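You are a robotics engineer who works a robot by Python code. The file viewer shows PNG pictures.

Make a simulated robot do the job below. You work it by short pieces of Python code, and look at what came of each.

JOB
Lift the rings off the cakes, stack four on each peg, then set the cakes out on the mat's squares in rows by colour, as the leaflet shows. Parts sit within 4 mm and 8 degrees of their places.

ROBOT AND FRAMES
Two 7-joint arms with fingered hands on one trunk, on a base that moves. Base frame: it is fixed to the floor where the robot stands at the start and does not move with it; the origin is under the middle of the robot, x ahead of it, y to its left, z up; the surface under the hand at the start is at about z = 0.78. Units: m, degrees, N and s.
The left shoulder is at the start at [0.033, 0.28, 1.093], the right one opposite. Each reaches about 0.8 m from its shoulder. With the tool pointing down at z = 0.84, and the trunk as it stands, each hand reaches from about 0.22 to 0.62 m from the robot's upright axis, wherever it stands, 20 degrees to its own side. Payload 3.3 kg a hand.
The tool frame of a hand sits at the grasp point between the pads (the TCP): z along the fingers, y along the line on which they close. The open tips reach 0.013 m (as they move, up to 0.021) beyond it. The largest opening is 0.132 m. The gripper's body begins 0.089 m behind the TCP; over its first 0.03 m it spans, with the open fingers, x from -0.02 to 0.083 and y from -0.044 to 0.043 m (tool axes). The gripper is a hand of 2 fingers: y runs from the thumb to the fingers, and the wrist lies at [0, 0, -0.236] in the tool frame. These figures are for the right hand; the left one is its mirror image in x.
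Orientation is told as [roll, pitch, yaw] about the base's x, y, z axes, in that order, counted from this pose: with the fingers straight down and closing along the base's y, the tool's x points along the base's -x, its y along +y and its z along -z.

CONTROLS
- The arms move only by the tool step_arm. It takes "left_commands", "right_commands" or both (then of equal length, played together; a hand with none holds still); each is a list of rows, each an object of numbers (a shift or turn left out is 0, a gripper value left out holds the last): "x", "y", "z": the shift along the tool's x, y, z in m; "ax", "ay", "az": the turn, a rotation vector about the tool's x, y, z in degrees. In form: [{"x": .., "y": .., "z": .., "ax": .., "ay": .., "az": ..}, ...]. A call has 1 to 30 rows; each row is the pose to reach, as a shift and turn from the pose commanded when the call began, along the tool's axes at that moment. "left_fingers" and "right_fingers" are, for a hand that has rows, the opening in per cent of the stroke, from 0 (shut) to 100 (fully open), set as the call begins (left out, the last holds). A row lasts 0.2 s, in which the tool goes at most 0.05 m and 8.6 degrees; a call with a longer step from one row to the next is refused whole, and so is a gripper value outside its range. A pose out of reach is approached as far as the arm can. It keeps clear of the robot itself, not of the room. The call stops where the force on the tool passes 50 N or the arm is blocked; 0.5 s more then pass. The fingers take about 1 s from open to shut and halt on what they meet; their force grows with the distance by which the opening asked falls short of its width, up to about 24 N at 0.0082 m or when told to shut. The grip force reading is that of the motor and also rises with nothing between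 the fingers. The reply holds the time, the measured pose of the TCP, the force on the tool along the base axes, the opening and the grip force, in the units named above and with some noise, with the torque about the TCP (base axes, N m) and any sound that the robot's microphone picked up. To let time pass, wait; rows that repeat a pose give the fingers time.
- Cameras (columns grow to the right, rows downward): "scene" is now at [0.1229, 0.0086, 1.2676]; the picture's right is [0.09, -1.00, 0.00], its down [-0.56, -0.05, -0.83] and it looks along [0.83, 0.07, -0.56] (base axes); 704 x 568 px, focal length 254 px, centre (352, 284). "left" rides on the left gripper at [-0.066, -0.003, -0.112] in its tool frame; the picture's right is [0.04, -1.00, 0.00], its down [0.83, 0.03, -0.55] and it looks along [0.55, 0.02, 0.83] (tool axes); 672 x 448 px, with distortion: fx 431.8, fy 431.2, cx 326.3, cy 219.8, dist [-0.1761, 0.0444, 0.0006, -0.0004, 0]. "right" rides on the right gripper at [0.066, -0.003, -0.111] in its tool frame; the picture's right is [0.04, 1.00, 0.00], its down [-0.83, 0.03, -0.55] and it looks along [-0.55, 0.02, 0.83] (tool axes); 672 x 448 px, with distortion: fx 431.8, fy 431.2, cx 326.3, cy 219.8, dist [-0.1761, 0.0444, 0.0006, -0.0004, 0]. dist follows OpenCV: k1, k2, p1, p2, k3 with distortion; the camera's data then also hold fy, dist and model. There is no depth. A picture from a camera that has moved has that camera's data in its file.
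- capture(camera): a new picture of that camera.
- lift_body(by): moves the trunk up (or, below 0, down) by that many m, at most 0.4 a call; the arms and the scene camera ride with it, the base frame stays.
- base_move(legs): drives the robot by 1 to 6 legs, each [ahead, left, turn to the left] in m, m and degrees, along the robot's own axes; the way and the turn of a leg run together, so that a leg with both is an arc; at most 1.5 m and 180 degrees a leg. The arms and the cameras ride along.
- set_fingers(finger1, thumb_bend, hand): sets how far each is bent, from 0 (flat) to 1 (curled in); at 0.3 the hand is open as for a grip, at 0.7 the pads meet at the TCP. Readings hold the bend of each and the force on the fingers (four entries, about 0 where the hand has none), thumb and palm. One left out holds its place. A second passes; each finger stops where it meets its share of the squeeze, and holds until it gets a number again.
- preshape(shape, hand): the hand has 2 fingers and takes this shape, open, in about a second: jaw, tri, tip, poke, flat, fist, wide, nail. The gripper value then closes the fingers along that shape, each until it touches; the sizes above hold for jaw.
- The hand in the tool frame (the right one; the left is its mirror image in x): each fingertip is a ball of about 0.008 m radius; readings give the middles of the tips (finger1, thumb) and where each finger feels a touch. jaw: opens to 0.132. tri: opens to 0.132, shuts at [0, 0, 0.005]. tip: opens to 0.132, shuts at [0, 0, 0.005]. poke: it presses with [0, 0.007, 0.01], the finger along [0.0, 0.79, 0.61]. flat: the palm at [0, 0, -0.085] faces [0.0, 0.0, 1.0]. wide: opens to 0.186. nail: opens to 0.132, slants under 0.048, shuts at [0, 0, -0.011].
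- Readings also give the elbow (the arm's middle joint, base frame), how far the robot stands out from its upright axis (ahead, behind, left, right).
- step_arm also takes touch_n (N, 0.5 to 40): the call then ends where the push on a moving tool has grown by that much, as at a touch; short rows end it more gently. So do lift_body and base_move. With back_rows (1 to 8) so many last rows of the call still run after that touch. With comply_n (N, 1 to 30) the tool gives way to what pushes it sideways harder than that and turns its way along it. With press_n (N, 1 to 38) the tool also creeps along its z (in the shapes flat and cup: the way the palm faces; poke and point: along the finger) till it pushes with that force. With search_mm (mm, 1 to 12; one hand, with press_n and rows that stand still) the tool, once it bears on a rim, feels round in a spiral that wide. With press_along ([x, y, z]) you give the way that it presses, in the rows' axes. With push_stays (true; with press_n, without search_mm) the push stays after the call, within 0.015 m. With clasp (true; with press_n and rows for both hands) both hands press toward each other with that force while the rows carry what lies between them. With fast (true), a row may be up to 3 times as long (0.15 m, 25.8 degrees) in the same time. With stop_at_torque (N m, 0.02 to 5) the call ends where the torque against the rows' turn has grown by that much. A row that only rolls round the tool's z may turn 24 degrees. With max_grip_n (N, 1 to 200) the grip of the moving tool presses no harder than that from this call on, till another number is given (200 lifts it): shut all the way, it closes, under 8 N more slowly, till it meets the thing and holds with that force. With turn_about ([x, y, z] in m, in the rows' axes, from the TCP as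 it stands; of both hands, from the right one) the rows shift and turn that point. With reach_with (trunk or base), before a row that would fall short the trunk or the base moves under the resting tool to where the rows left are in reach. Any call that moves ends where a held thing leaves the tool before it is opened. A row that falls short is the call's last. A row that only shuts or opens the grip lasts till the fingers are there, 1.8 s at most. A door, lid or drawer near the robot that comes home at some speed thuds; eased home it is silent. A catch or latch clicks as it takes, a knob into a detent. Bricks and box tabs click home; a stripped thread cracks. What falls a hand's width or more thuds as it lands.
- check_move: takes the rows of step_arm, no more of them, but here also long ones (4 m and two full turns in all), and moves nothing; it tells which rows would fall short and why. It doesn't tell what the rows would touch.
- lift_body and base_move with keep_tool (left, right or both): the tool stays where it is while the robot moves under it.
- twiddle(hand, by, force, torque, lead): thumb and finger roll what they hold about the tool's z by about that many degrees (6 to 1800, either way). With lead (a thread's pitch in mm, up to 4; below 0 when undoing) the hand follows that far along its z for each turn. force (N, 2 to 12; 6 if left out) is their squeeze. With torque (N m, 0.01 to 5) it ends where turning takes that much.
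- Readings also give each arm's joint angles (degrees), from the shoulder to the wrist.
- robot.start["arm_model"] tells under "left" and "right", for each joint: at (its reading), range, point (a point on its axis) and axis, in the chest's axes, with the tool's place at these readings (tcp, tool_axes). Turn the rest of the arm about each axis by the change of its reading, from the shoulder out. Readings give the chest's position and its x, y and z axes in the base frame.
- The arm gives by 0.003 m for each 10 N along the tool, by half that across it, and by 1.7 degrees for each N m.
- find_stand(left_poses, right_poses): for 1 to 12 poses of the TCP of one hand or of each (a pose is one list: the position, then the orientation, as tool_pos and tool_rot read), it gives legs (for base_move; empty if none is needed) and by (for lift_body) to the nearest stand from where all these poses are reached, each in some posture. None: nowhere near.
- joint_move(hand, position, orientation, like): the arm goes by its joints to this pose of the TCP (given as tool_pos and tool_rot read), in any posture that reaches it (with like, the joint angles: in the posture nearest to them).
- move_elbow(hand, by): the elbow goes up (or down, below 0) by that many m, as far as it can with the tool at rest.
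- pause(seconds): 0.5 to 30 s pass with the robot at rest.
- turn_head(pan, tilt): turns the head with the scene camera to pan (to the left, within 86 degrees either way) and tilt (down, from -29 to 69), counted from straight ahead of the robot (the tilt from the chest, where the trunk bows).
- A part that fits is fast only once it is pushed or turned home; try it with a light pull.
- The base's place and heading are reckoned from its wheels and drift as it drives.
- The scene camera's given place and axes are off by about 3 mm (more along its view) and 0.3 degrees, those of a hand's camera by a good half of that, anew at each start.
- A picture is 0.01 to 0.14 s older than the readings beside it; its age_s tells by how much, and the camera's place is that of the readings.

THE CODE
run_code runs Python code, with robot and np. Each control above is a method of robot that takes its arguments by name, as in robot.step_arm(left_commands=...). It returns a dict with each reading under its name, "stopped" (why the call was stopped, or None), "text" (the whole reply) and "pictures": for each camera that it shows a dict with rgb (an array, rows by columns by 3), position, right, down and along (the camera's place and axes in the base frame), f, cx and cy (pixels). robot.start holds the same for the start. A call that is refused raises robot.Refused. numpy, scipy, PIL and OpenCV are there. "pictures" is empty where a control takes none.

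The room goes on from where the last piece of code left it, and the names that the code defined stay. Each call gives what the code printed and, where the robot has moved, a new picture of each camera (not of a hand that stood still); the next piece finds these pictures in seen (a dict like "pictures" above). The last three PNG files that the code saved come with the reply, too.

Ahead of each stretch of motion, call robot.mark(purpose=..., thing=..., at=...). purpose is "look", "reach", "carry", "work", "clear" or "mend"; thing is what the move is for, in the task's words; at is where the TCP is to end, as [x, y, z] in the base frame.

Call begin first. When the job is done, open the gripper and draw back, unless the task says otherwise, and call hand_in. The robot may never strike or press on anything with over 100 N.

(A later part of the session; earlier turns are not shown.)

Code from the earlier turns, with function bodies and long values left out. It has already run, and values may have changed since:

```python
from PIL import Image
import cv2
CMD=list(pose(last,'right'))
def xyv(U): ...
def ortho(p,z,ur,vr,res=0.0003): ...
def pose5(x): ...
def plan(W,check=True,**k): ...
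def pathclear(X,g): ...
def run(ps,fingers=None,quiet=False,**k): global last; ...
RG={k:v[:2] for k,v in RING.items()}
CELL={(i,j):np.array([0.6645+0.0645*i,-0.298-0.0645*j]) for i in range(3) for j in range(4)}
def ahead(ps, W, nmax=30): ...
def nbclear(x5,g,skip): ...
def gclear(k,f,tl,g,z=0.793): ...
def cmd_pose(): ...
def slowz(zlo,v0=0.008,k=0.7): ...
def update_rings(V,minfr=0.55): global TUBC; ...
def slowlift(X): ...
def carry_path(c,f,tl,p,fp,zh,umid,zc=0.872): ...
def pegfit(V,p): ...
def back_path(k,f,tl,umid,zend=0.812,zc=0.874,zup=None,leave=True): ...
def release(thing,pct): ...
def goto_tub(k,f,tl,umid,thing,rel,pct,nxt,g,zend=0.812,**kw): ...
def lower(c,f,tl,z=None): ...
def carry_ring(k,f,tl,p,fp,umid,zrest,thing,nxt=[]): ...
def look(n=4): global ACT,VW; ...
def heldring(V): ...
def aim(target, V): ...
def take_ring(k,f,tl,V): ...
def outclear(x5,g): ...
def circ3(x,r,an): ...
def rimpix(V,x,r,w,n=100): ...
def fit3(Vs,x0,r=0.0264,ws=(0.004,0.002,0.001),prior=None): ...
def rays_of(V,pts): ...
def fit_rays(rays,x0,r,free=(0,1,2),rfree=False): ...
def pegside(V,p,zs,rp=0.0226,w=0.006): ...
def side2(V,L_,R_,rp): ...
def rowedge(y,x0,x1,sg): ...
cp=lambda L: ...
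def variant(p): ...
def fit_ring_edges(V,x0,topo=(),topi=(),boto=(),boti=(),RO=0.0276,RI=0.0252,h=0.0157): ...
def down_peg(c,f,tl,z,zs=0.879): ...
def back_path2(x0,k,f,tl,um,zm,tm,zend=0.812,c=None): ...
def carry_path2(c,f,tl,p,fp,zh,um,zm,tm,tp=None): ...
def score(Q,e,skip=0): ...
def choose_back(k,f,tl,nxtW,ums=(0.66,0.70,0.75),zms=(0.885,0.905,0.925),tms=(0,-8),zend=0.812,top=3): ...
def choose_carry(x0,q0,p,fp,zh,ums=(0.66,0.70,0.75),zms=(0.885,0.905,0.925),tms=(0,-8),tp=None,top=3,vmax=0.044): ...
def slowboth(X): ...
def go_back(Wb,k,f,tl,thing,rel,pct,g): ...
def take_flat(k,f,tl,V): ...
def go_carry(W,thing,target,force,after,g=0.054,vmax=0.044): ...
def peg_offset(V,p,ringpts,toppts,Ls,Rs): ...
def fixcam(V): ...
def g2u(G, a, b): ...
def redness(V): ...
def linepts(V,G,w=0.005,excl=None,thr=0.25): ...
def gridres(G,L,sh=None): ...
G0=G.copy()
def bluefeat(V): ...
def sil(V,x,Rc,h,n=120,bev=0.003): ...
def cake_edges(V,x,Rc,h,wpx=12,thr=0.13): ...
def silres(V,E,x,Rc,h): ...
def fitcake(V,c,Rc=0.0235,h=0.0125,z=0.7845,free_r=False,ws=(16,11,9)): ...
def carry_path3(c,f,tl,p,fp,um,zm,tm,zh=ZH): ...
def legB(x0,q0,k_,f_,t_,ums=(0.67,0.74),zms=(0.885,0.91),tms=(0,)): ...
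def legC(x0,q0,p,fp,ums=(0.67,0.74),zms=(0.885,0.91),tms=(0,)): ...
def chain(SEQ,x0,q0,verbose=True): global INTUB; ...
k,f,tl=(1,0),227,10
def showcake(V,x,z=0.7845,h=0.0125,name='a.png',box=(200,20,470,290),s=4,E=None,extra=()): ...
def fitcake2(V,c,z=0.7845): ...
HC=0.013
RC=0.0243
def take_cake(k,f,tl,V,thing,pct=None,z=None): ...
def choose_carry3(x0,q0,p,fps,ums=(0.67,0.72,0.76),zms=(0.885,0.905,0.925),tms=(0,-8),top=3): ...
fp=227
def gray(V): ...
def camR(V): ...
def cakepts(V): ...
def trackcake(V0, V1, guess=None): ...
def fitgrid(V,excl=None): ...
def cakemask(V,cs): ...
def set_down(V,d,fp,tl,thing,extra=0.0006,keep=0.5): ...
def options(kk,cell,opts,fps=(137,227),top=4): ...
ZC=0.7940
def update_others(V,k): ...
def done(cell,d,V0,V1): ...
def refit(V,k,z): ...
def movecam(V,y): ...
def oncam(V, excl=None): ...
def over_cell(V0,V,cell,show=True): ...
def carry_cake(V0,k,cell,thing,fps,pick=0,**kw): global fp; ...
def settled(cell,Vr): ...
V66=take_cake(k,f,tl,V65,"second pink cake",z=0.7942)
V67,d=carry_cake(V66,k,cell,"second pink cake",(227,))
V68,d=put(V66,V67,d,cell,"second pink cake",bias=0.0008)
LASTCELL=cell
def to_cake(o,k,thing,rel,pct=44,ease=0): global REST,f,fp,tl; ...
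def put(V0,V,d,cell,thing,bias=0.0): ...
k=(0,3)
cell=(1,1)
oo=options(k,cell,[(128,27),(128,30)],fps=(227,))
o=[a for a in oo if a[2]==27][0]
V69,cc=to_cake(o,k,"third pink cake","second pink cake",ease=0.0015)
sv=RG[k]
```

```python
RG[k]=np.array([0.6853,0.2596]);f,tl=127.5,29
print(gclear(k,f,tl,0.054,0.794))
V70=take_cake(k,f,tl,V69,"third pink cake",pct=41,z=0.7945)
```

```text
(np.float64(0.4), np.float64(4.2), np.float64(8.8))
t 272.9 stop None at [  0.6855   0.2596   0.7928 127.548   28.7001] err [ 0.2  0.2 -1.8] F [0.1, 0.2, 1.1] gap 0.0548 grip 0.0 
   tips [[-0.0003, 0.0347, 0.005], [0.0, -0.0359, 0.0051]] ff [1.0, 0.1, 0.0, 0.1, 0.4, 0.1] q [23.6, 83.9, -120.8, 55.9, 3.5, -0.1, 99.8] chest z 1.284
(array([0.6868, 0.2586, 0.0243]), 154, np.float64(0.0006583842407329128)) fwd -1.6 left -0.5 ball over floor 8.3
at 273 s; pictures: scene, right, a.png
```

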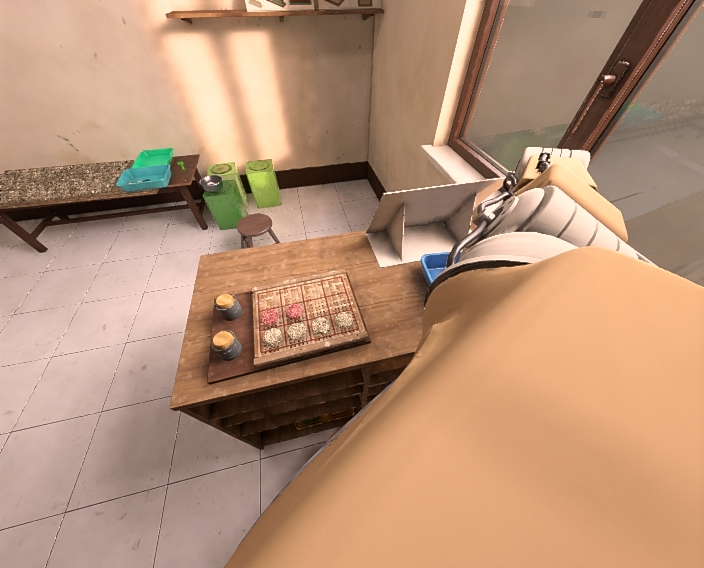

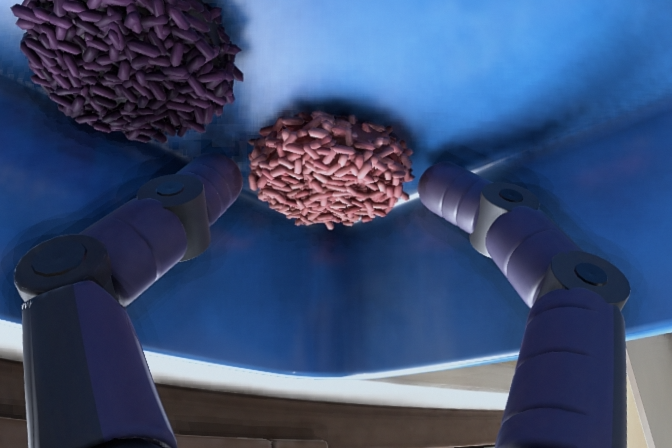

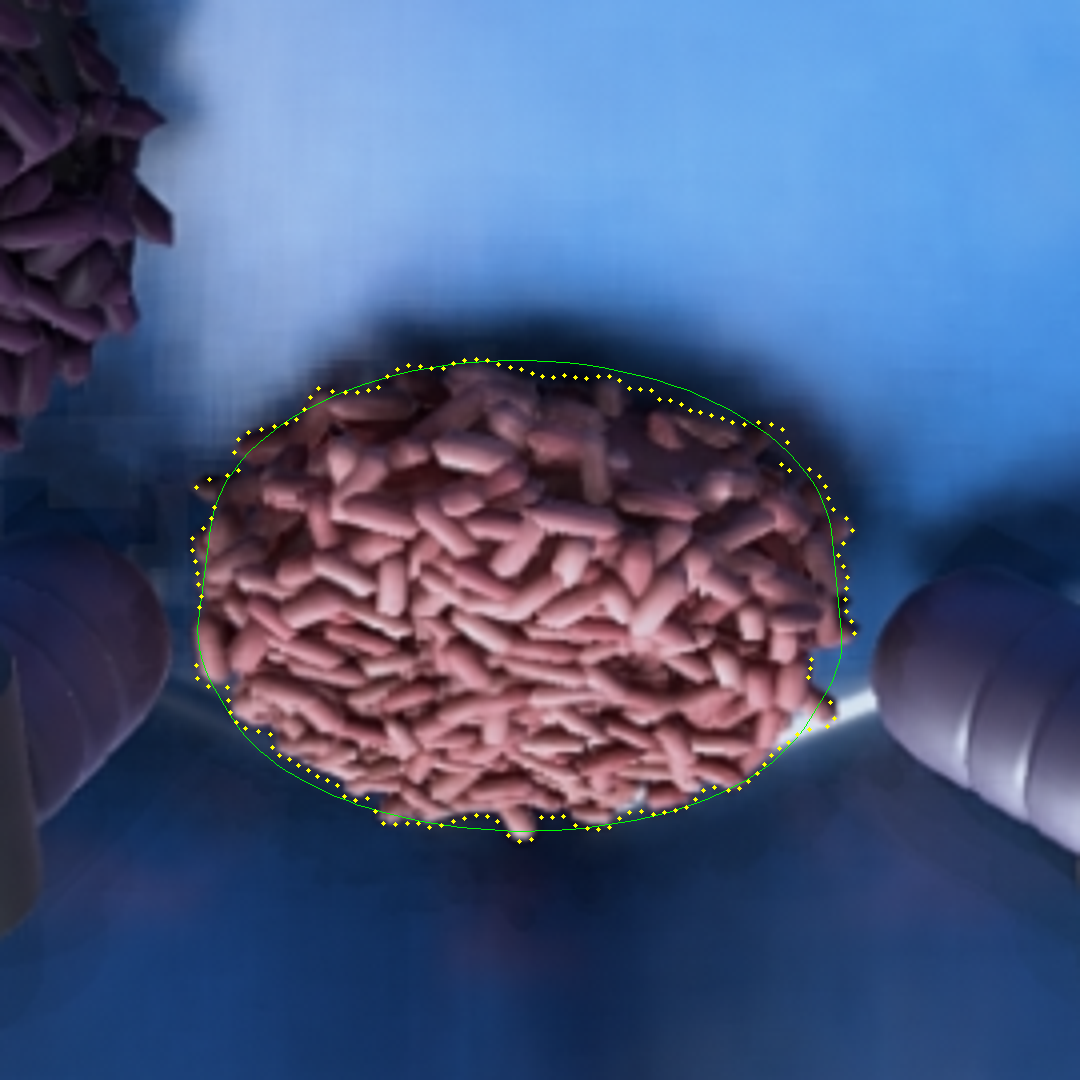

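```python
refit(V70,k,V70['act'][2]-0.0097)
V71,d=carry_cake(V70,k,cell,"third pink cake",(227,))
```

```text
[0.6855 0.2602 0.7831] 0.02480599494745015
  carry 16.4 (227, 0.67, 0.885, 0) [ 40.  64. -75. 110. -33. -40.  12.] m 19 jump 12 rows 21
  carry 16.3 (227, 0.67, 0.885, -8) [ 36.  64. -69. 110. -34. -40.  10.] m 22 jump 12 rows 21
21 every row is in reach [0.0024 0.0065] ([], 'every row is in reach')
t 277.8 stop None at [  0.7174  -0.3524   0.8396 226.996   28.7003] err [0.8 1.3 0.6] F [0.5, -0.2, 0.2] gap 0.0434 grip 3.6 
   tips [[-0.0004, 0.0302, 0.0053], [0.0003, -0.0297, 0.0059]] ff [3.8, 0.1, 0.0, 0.1, 3.8, 0.0] q [44.5, 66.8, -78.2, 113.4, -34.9, -39.7, 15.3] chest z 1.2838
cake [ 0.7166 -0.3534  0.8293] lean 0.7 moved in hand [ 0.4 -0.5 -0.4] inl 0.88 160 in hand [ -0.2  -0.7 -10.1]
cam fix [-0.5 -0.2 -0.2 -3.8  0.7  0.3] [71, 56] res 0.07  TO GO (mm) [ -0.1  -0.3 -14.1] if it rests [14.2 16.3]
at 278 s; pictures: scene, right, a.png
```

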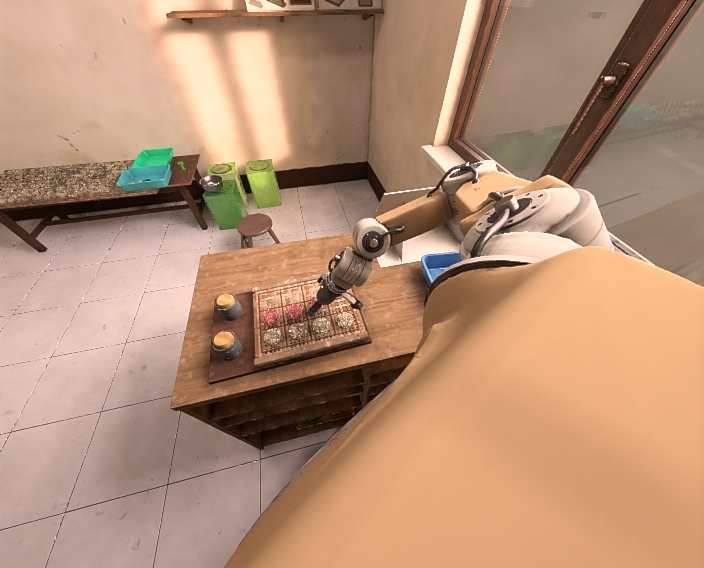

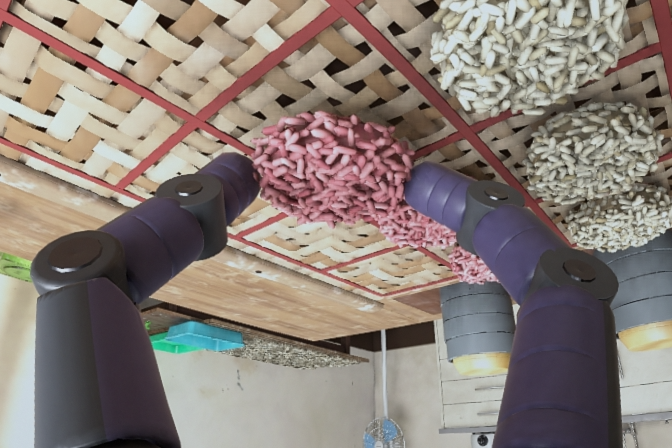

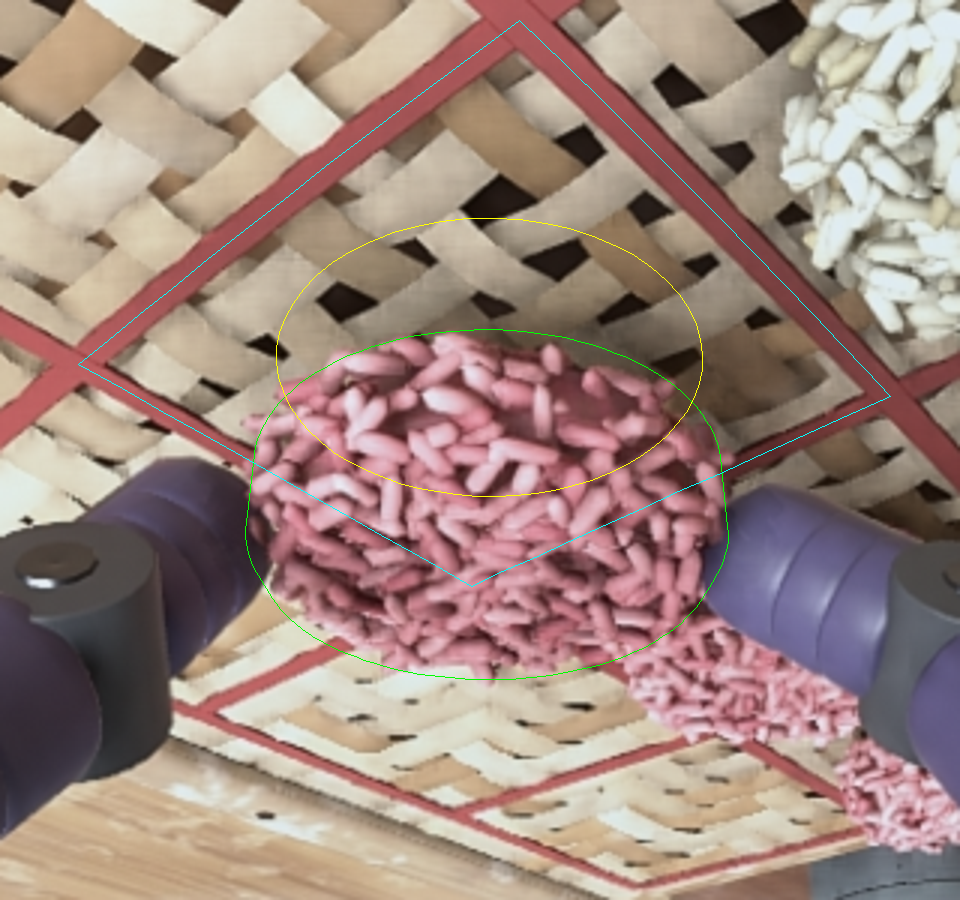

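```python
V72,d=put(V70,V71,d,cell,"third pink cake",bias=0.0005)
```

```text
ball over underside 9.7 extra -0.8
rows 3 [ 0.7171 -0.3533  0.8259]
t 278.6 stop None at [  0.7193  -0.3536   0.8252 226.996   28.7003] err [ 2.3 -0.3 -0.6] F [-0.3, 0.7, 1.5] gap 0.0434 grip 4.4 
   tips [[-0.0004, 0.0302, 0.0053], [0.0003, -0.0297, 0.0059]] ff [3.8, 0.0, 0.0, 0.0, 4.2, 0.0] q [42.7, 65.5, -79.0, 111.1, -31.3, -39.7, 12.5] chest z 1.2838
cake [ 0.7182 -0.354   0.8155] lean 0.7 moved in hand [ 0.4 -0.5 -0.4] inl 0.92 160 in hand [ -0.2  -0.7 -10.1]
cam fix [-1.   0.2  0.4 -5.2  0.9  0.1] [59, 57] res 0.09  TO GO (mm) [-1.6  0.3 -0.4] if it rests [-1.2  0.8]
at 279 s; pictures: scene, right, a.png
```

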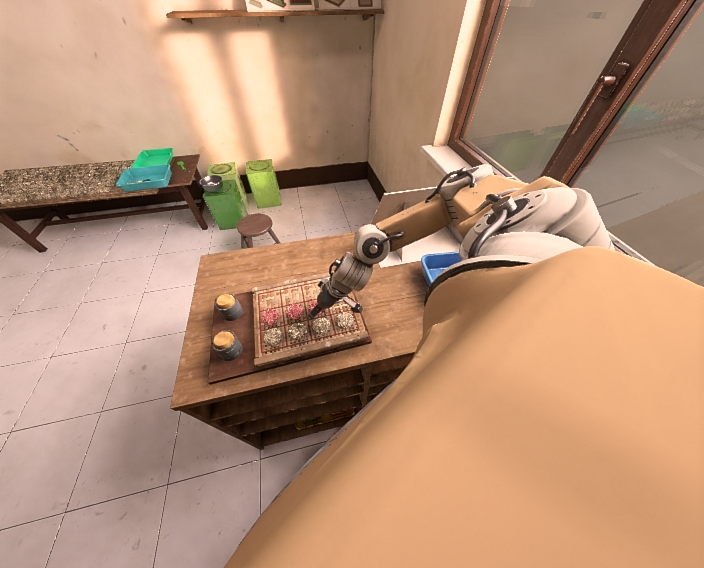

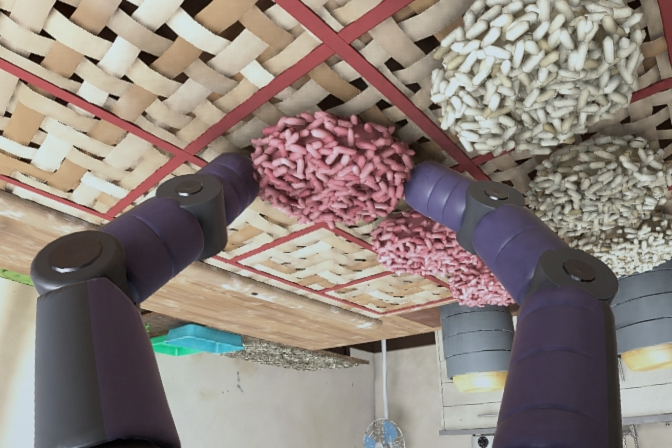

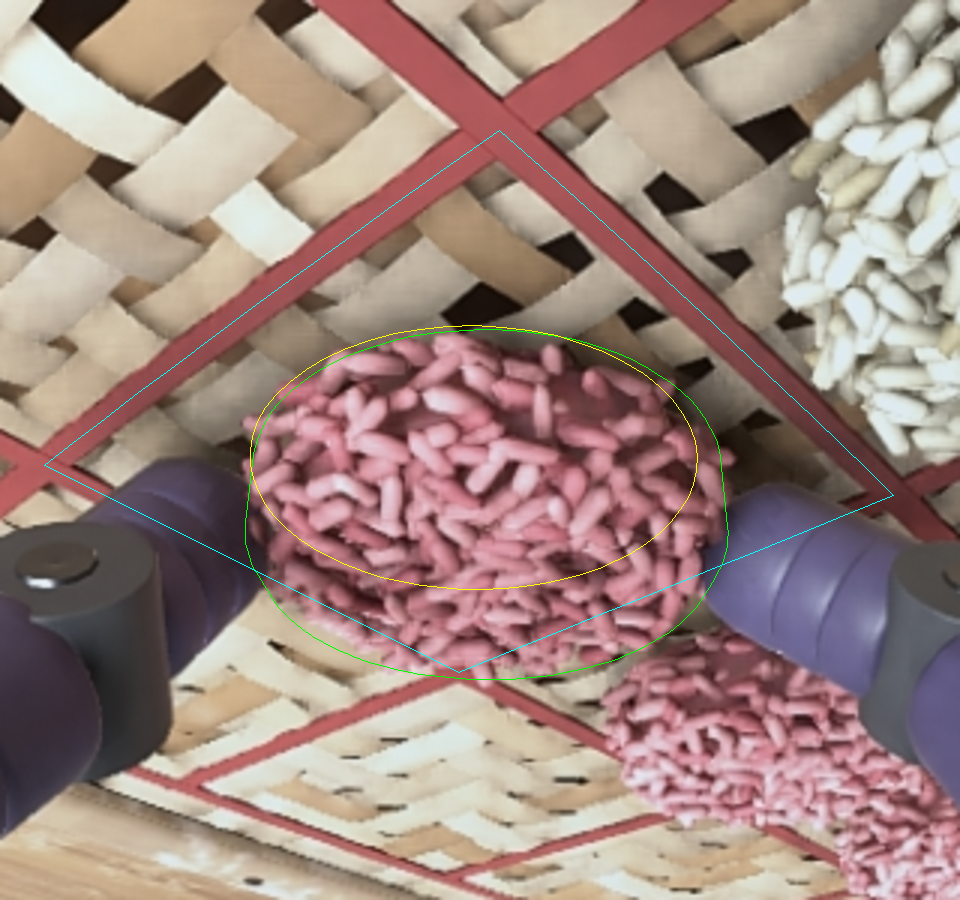

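```python
done(cell,d,V70,V72);LASTCELL=cell
k=(2,1);cell=(1,0)
oo=options(k,cell,[(210,-10),(212,-16),(207,-5),(140,-5),(137,-12),(205,0)],top=6)
```

```text
6.6 (137, -12, 137, [3.5, 8.2, 4.6]) b 20 (0.72, 0.885, 0) [  43.   94. -126.   71.  -10.   33.   78.] c 8 (0.72, 0.885, 0) [ 58.  59. -77.  81. -69.  -1. 101.] sum 746
5.2 (210, -10, 137, [4.3, 9.0, 4.6]) b 20 (0.72, 0.885, 0) [  33.   95. -105.   83.  -29.   12.    4.] c 5 (0.72, 0.885, 0) [ 59.  59. -78.  82. -70.  -4. 104.] sum 621
4.5 (207, -5, 137, [5.2, 9.5, 4.0]) b 20 (0.72, 0.885, 0) [  35.   98. -112.   85.  -19.   11.    8.] c 5 (0.72, 0.885, 0) [ 60.  58. -79.  86. -71. -10. 109.] sum 654
3.9 (140, -5, 137, [3.6, 7.8, 5.0]) b 19 (0.72, 0.885, 0) [  44.   98. -123.   81.  -12.   19.   74.] c 5 (0.72, 0.885, 0) [ 60.  58. -80.  86. -71. -10. 109.] sum 712
0.4 (212, -16, 137, [4.4, 9.0, 4.0]) b 20 (0.72, 0.885, 0) [ 31.  91. -97.  78. -41.  13.   0.] c 1 (0.72, 0.885, 0) [ 59.  60. -80.  77. -67.   5.  98.] sum 611
0.3 (205, 0, 137, [3.5, 7.4, 3.3]) b 20 (0.72, 0.885, 0) [  37.   99. -118.   88.   -8.   10.   10.] c 2 (0.72, 0.885, 0) [ 62.  56. -82.  89. -73. -15. 114.] sum 716
at 279 s; pictures: none, as the robot has not moved
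```

```python
V73,cc=to_cake(oo[1],k,"fourth pink cake","third pink cake")
```

```text
17 every row is in reach [0.0079 0.0126] ([], 'every row is in reach')
t 280.1 stop None at [  0.7177  -0.3527   0.8391 226.9964  28.8003] err [ 0.6  0.6 -1.5] F [0.1, -0.1, -0.4] gap 0.0583 grip 0.0 
   tips [[-0.0001, 0.0374, 0.0053], [0.0, -0.038, 0.0057]] ff [0.1, 0.0, 0.0, 0.0, 0.0, 0.0] q [44.2, 66.8, -77.8, 113.4, -35.0, -39.7, 15.2] chest z 1.2838
SETTLED (1, 1) off (mm) [1.8 0.2] by size [ 1.2 -0.5 -0.7] lean 0.4 inl 0.79
t 283.7 stop None at [  0.8045   0.1115   0.8103 210.0828  -9.9   ] err [ 1.9  0.6 -1.7] F [0.4, -0.7, -0.5] gap 0.0577 grip 0.0 
   tips [[-0.0001, 0.0374, 0.0053], [0.0, -0.038, 0.0057]] ff [0.0, 0.1, 0.1, 0.1, 0.0, 0.0] q [33.3, 98.2, -103.1, 85.1, -30.3, 12.2, 3.1] chest z 1.285
[  0.8045   0.1115   0.8103 210.0572  -9.9869] (array([0.8036, 0.1141, 0.0245]), 160, np.float64(0.0007866561315015035)) was [0.8026 0.1109]
   (2, 0) [1.7 0.1] 97;   (2, 2) [1.5 2. ] 109;
at 284 s; pictures: scene, right, b.png, a.png
```

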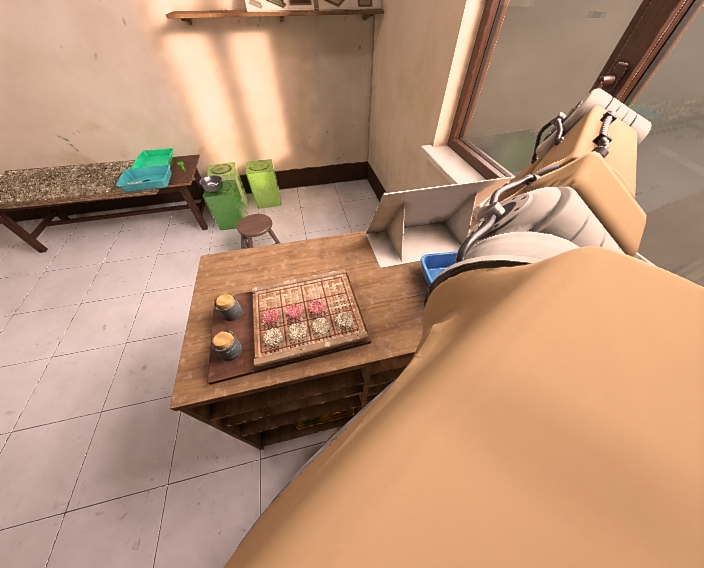

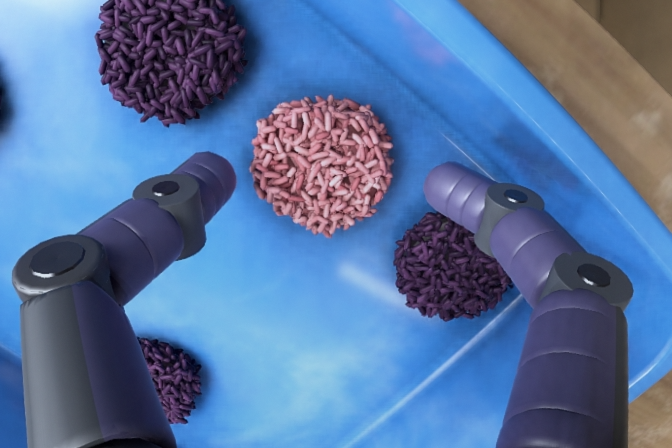

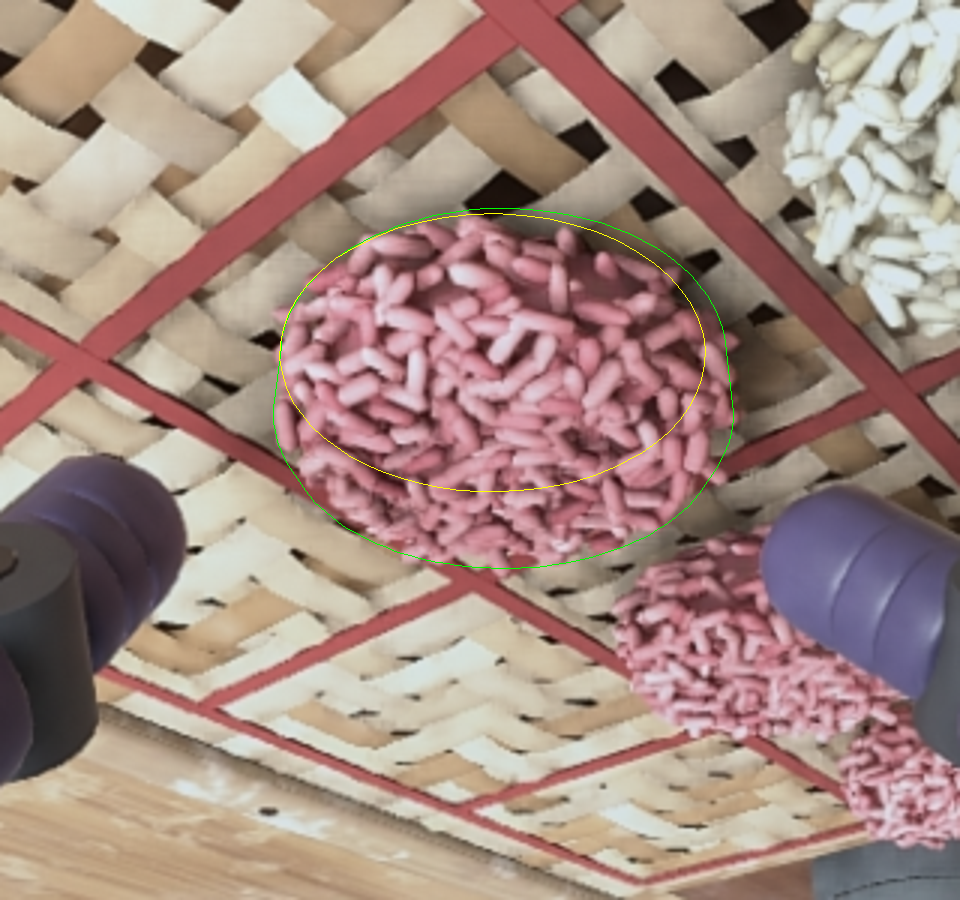

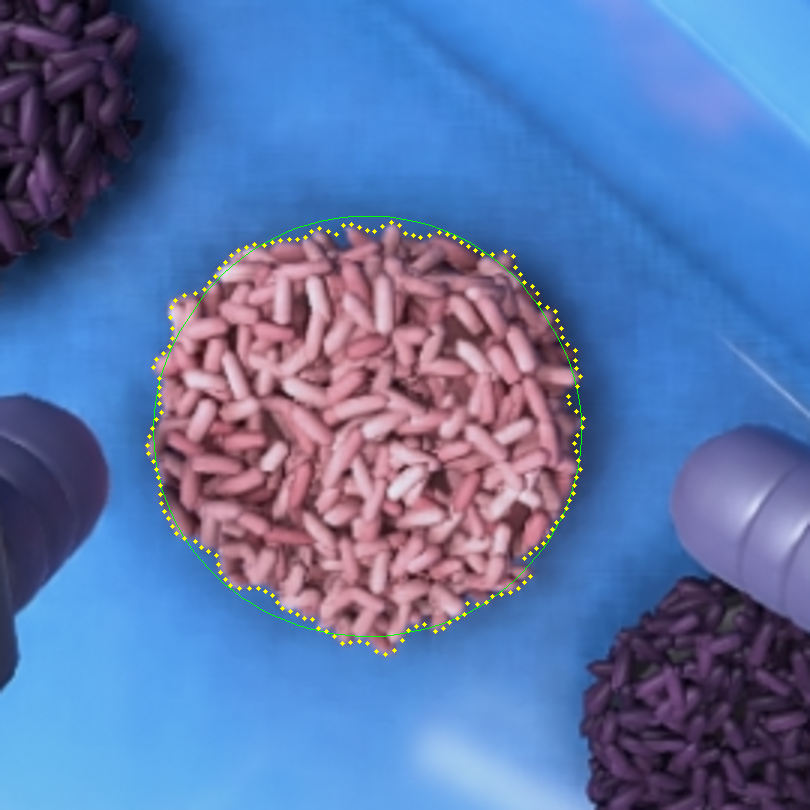

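```python
RG[k]=cc
V74=take_cake(k,f,tl,V73,"fourth pink cake",z=0.7945)
```

```text
t 284.7 stop None at [  0.8032   0.1162   0.7938 209.9826 -10.    ] err [ 0.6  2.4 -1.6] F [0.5, 0.9, -0.5] gap 0.0577 grip 0.0 
   tips [[-0.0001, 0.0374, 0.0053], [0.0, -0.038, 0.0057]] ff [0.0, 0.0, 0.0, 0.0, 0.0, 0.1] q [32.1, 95.1, -105.1, 81.7, -27.2, 13.2, 4.0] chest z 1.285
(array([0.803 , 0.1157, 0.0243]), 158, np.float64(0.000773662054853476)) fwd 0.5 left 0.3 ball over floor 9.3
at 285 s; pictures: scene, right, a.png
```

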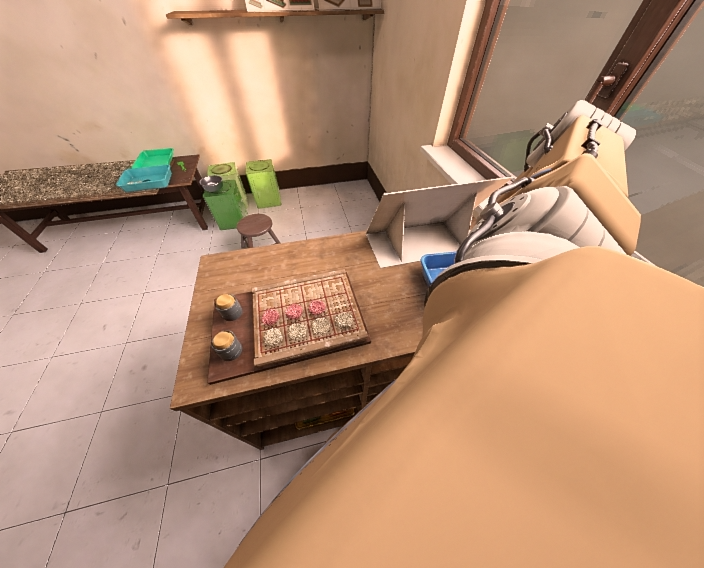

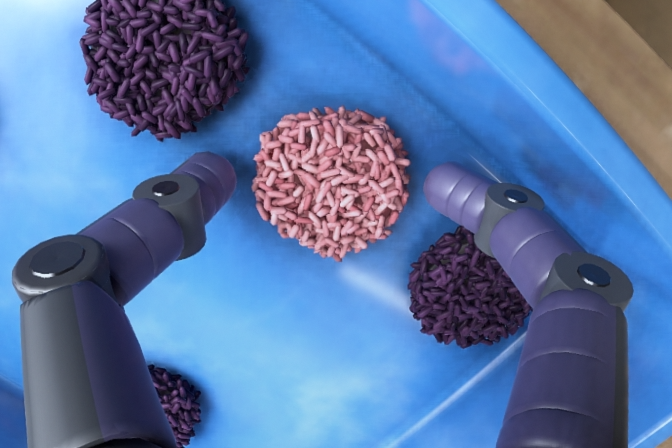

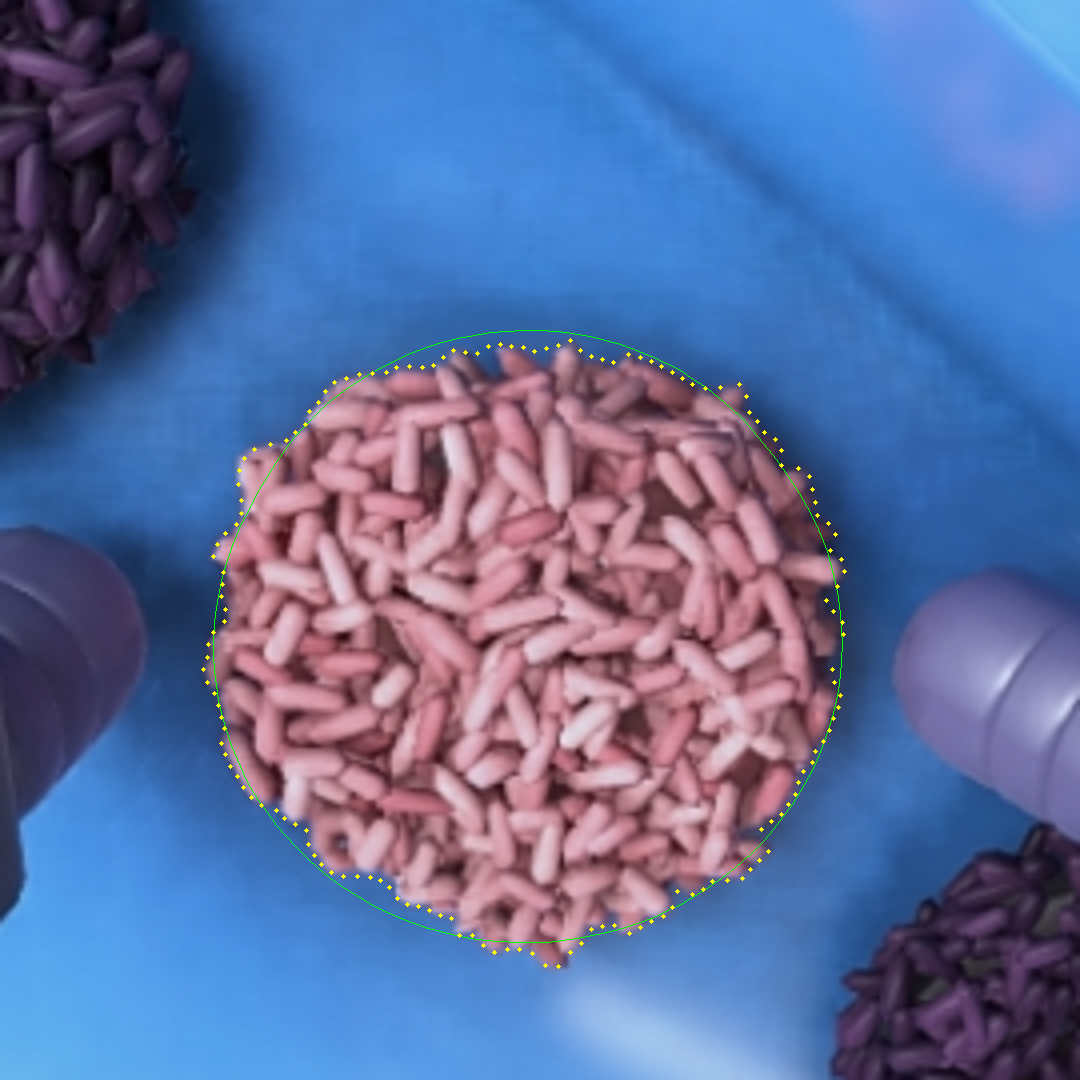

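```python
V75,d=carry_cake(V74,k,cell,"fourth pink cake",(131,137),tms=(0,-5))
```

```text
carry 6.2 (131, 0.76, 0.885, 0) [ 57.  60. -77.  84. -69.  -5. 110.] m 8 jump 11 rows 18
  carry 5.3 (131, 0.76, 0.885, 5) [ 58.  60. -78.  84. -68.  -5. 110.] m 8 jump 12 rows 18
18 every row is in reach [0.0071 0.0113] ([], 'every row is in reach')
t 289.7 stop None at [  0.7132  -0.2874   0.8362 131.0649 -10.1001] err [-1.5  0.2 -2.8] F [0.1, 0.9, 0.3] gap 0.0414 grip 4.4 
   tips [[-0.0002, 0.0321, 0.0061], [0.0001, -0.0291, 0.0054]] ff [4.2, 0.0, 0.0, 0.1, 4.2, 0.1] q [54.2, 60.9, -69.7, 85.8, -72.6, -6.4, 109.3] chest z 1.2863
cake [ 0.713  -0.2868  0.826 ] lean 1.1 moved in hand [-0.2 -0.3  0.2] inl 0.98 160 in hand [-0.8 -0.1 -9.1]
cam fix [ 0.6  0.7 -1.1  1.5  3.3 -0.5] [42, 44] res 0.04  TO GO (mm) [  1.6  -0.7 -10.8] if it rests [ 4.4 -3.2]
at 290 s; pictures: scene, right, a.png
```

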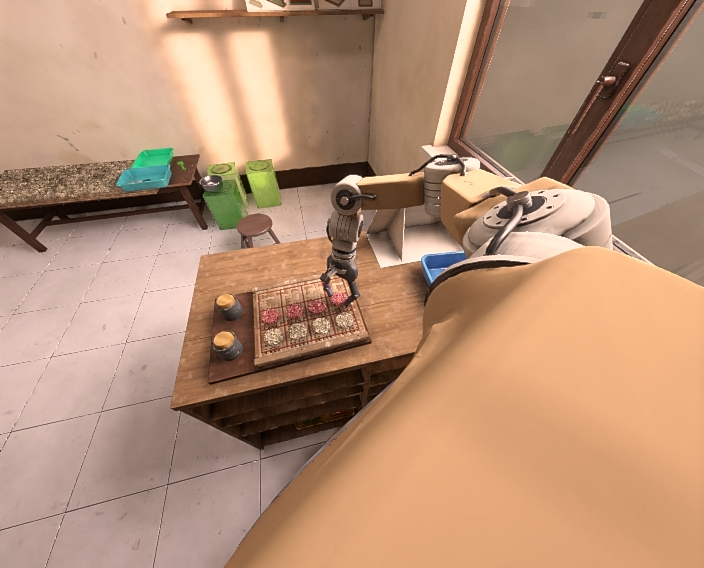

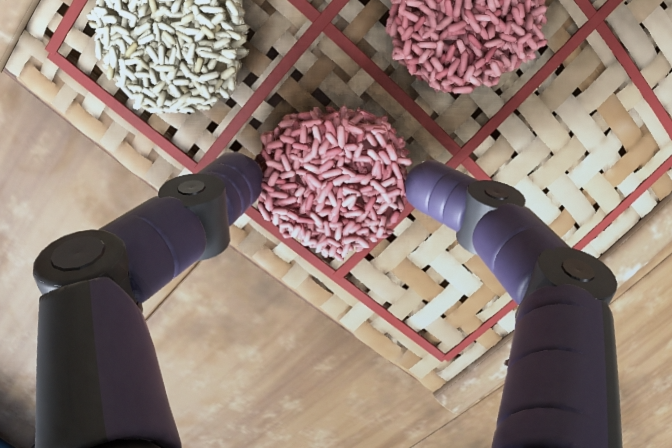

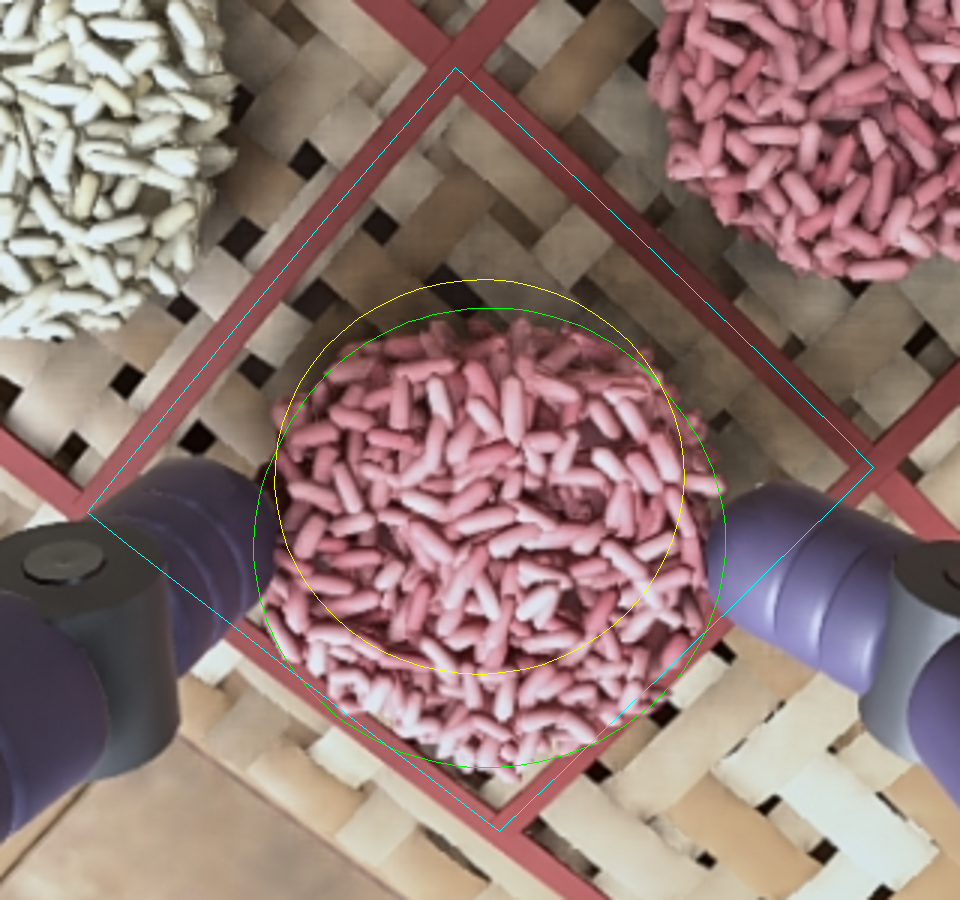

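```python
V76,d=put(V74,V75,d,cell,"fourth pink cake")
def topview(Vc,ur,vr,name,res=0.00022,zz=0.008):
    im=ortho(Vc,G0[4]+zz,ur,vr,res)
    for ce in CELL:
        cv2.circle(im,(int((CELL[ce][0]-ur[0])/res),int((vr[1]-CELL[ce][1])/res)),int(0.0245/res),(0,255,0),1)
    Image.fromarray(im).save(name)
topview(V75['onmat'],(0.67,0.83),(-0.39,-0.24),'b.png')
```

```text
ball over underside 8.9 extra -1.3
rows 2 [ 0.7158 -0.2882  0.8286]
t 290.4 stop None at [  0.7145  -0.2886   0.8269 131.0823 -10.2   ] err [-1.4 -0.4 -1.7] F [-0.1, -0.2, 0.7] gap 0.0414 grip 3.9 
   tips [[0.0003, 0.0302, 0.0045], [0.0001, -0.0291, 0.0054]] ff [4.3, 0.0, 0.0, 0.1, 4.5, 0.1] q [53.2, 60.1, -70.1, 84.6, -71.3, -6.8, 108.5] chest z 1.2863
cake [ 0.7145 -0.2877  0.8177] lean 1.3 moved in hand [-0.2 -0.3  0.2] inl 0.98 160 in hand [-0.8 -0.1 -9.1]
cam fix [ 0.8  1.1 -0.1  3.   1.5 -2. ] [38, 37] res 0.07  TO GO (mm) [ 0.1  0.1 -2.5] if it rests [ 0.7 -0.5]
at 290 s; pictures: scene, right, a.png, b.png
```

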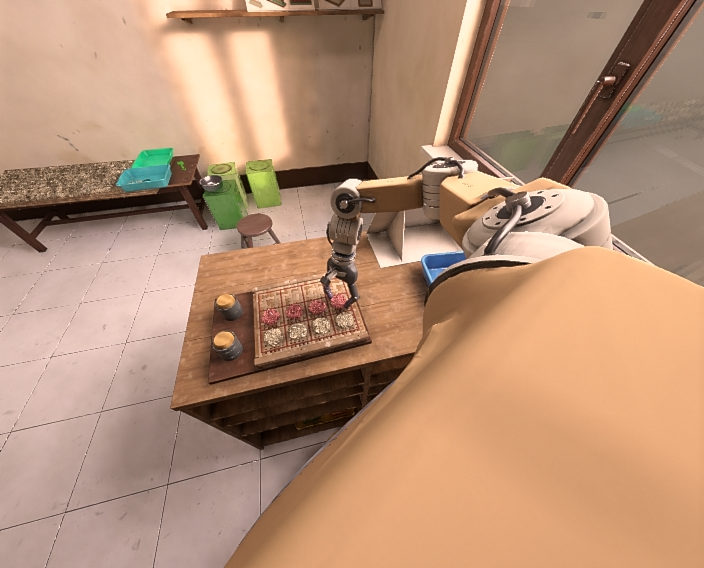

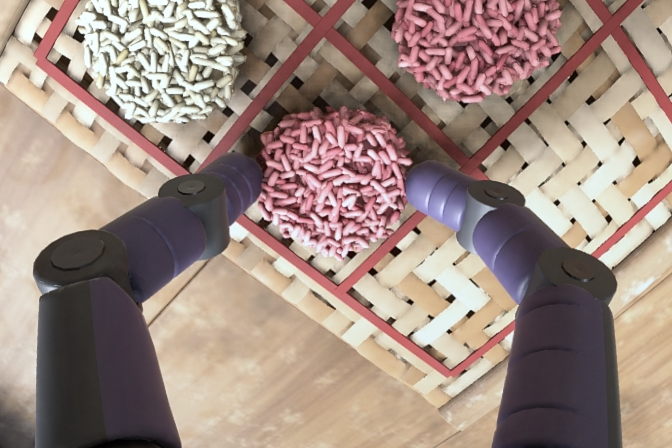

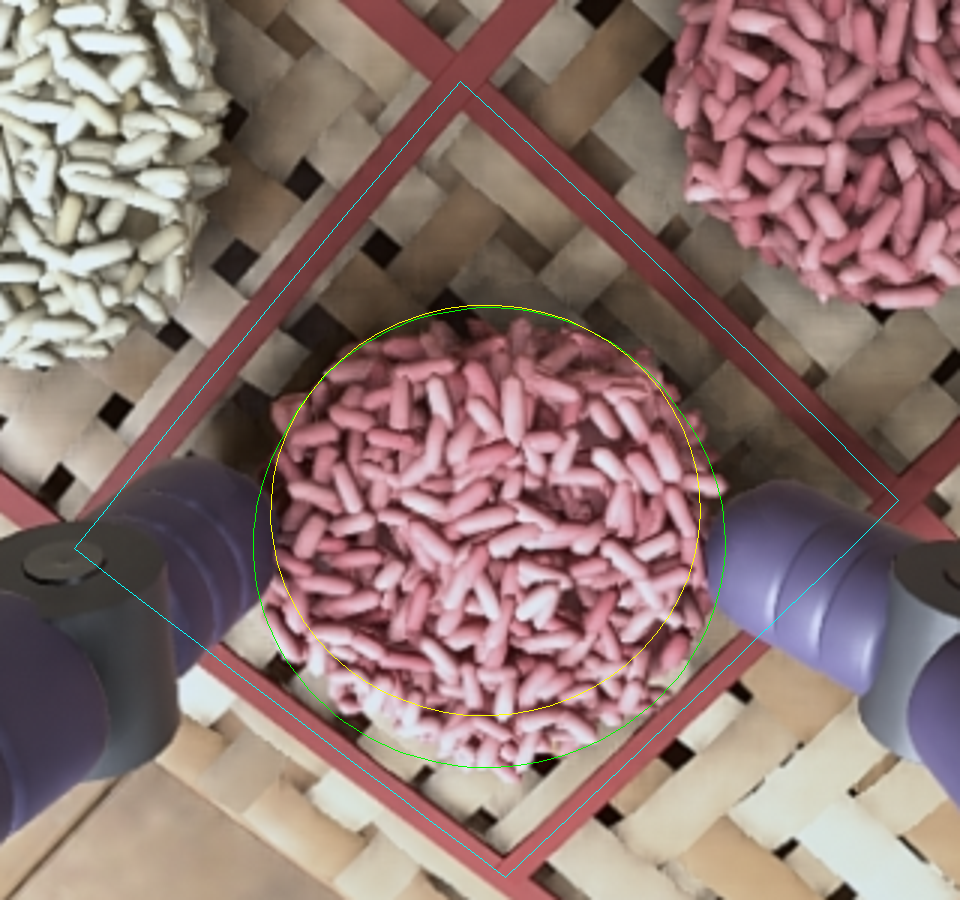

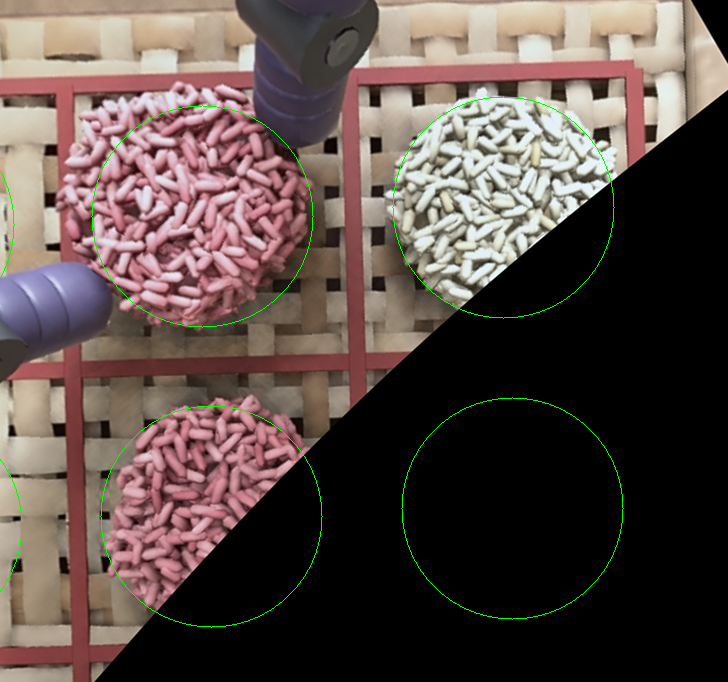

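```python
done(cell,d,V74,V76);LASTCELL=cell
cell=(0,3)
for kk,opts in (((0,1),[(150,10),(145,16),(160,12),(180,10)]),((2,2),[(160,8),(170,15),(165,12),(150,5)]),((1,3),[(120,22),(115,16),(110,16)]),((2,0),[(310,27),(310,20),(130,-20)])):
    print(kk,RG[kk]);oo=options(kk,cell,opts,top=2)
```

```text
(0, 1) [0.6717 0.1249]
6.2 (145, 16, 227, [9.2, 12.8, 64.9]) b 10 (0.76, 0.885, 0) [  40.   91. -110.   73.  -15.    1.   71.] c 13 (0.67, 0.885, 0) [ 69.  29. -88.  58. -57. -17.  17.] sum 752
4.8 (160, 12, 227, [20.9, 21.6, 63.3]) b 10 (0.76, 0.885, 0) [  40.   91. -113.   68.  -11.   12.   56.] c 10 (0.67, 0.885, 0) [ 71.  24. -91.  48. -60. -11.  16.] sum 804
(2, 2) [0.8099 0.1763]
-6.1 (170, 15, 227, [16.8, 17.4, 41.6]) b -1 (0.72, 0.905, 0) [  93.  127. -147.   83.  -21.    1.   11.] c 14 (0.67, 0.885, 0) [  77.   26. -108.   59.  -50.   -6.   29.] sum 880
-7.4 (165, 12, 227, [14.4, 16.2, 45.1]) b -4 (0.67, 0.905, 0) [  91.  123. -147.   82.  -22.    2.   20.] c 17 (0.67, 0.885, 0) [  77.   23. -108.   52.  -53.   -1.   27.] sum 855
(1, 3) [0.7505 0.2493]
5.6 (120, 22, 227, [7.2, 10.5, 51.1]) b 10 (0.72, 0.885, 0) [  34.   89. -134.   67.    5.    0.  105.] c 15 (0.67, 0.885, 0) [ 60.  34. -76.  68. -53. -28.  12.] sum 914
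0.5 (110, 16, 227, [13.7, 16.0, 51.3]) b 11 (0.76, 0.885, 0) [  32.   87. -133.   59.    5.   14.  117.] c 7 (0.67, 0.885, 0) [ 66.  29. -81.  57. -59. -21.  13.] sum 1000
(2, 0) [0.7968 0.0477]
1.9 (310, 27, 227, [1.9, 6.0, 41.1]) b 8 (0.72, 0.885, 0) [  29.   85. -112.   59.   -9.   54.  -91.] c 20 (0.72, 0.885, 0) [ 62.  38. -85.  75. -44. -28.  17.] sum 1163
1.8 (310, 20, 227, [0.2, 4.6, 54.8]) b 8 (0.72, 0.885, 0) [  42.   91. -118.   71.  -16.   39.  -94.] c 20 (0.72, 0.885, 0) [ 66.  33. -85.  65. -53. -22.  17.] sum 1049
at 290 s; pictures: none, as the robot has not moved
```

```python
k=(0,1);oo=options(k,cell,[(147,14)],fps=(227,))
V77,cc=to_cake(oo[0],k,"first purple cake","fourth pink cake",ease=-0.0012)
```

```text
5.6 (147, 14, 227, [10.3, 13.9, 64.7]) b 10 (0.76, 0.885, 0) [  39.   91. -109.   71.  -15.    6.   68.] c 12 (0.67, 0.885, 0) [ 70.  26. -89.  53. -59. -14.  17.] sum 765
16 every row is in reach [0.014  0.0176] ([], 'every row is in reach')
t 291.7 stop None at [  0.7169  -0.2885   0.8407 131.0649 -10.1001] err [ 1.  -0.3 -2.5] F [-0.6, 0.0, 0.5] gap 0.0585 grip 0.1 
   tips [[-0.0006, 0.0388, 0.0057], [-0.0003, -0.038, 0.005]] ff [0.0, 0.0, 0.0, 0.0, 0.0, 0.1] q [54.3, 61.3, -69.1, 87.2, -73.5, -6.6, 110.4] chest z 1.2863
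SETTLED (1, 0) off (mm) [0.1 0.7] by size [0.5 0.4 1.8] lean 0.6 inl 0.98
t 295.1 stop None at [  0.6722   0.1254   0.8093 147.      13.9   ] err [ 0.5  0.5 -2.7] F [0.3, -0.2, -0.9] gap 0.0583 grip 0.0 
   tips [[-0.0003, 0.0374, 0.0051], [-0.0003, -0.038, 0.005]] ff [0.0, 0.0, 0.0, 0.0, 0.1, 0.0] q [36.7, 94.8, -103.9, 75.1, -17.7, 4.6, 66.7] chest z 1.2844
[  0.6722   0.1254   0.8093 147.0325  13.9363] (array([0.6723, 0.1263, 0.0233]), 159, np.float64(0.0007719336762575453)) was [0.6717 0.1249]
at 295 s; pictures: scene, right, b.png, a.png
```

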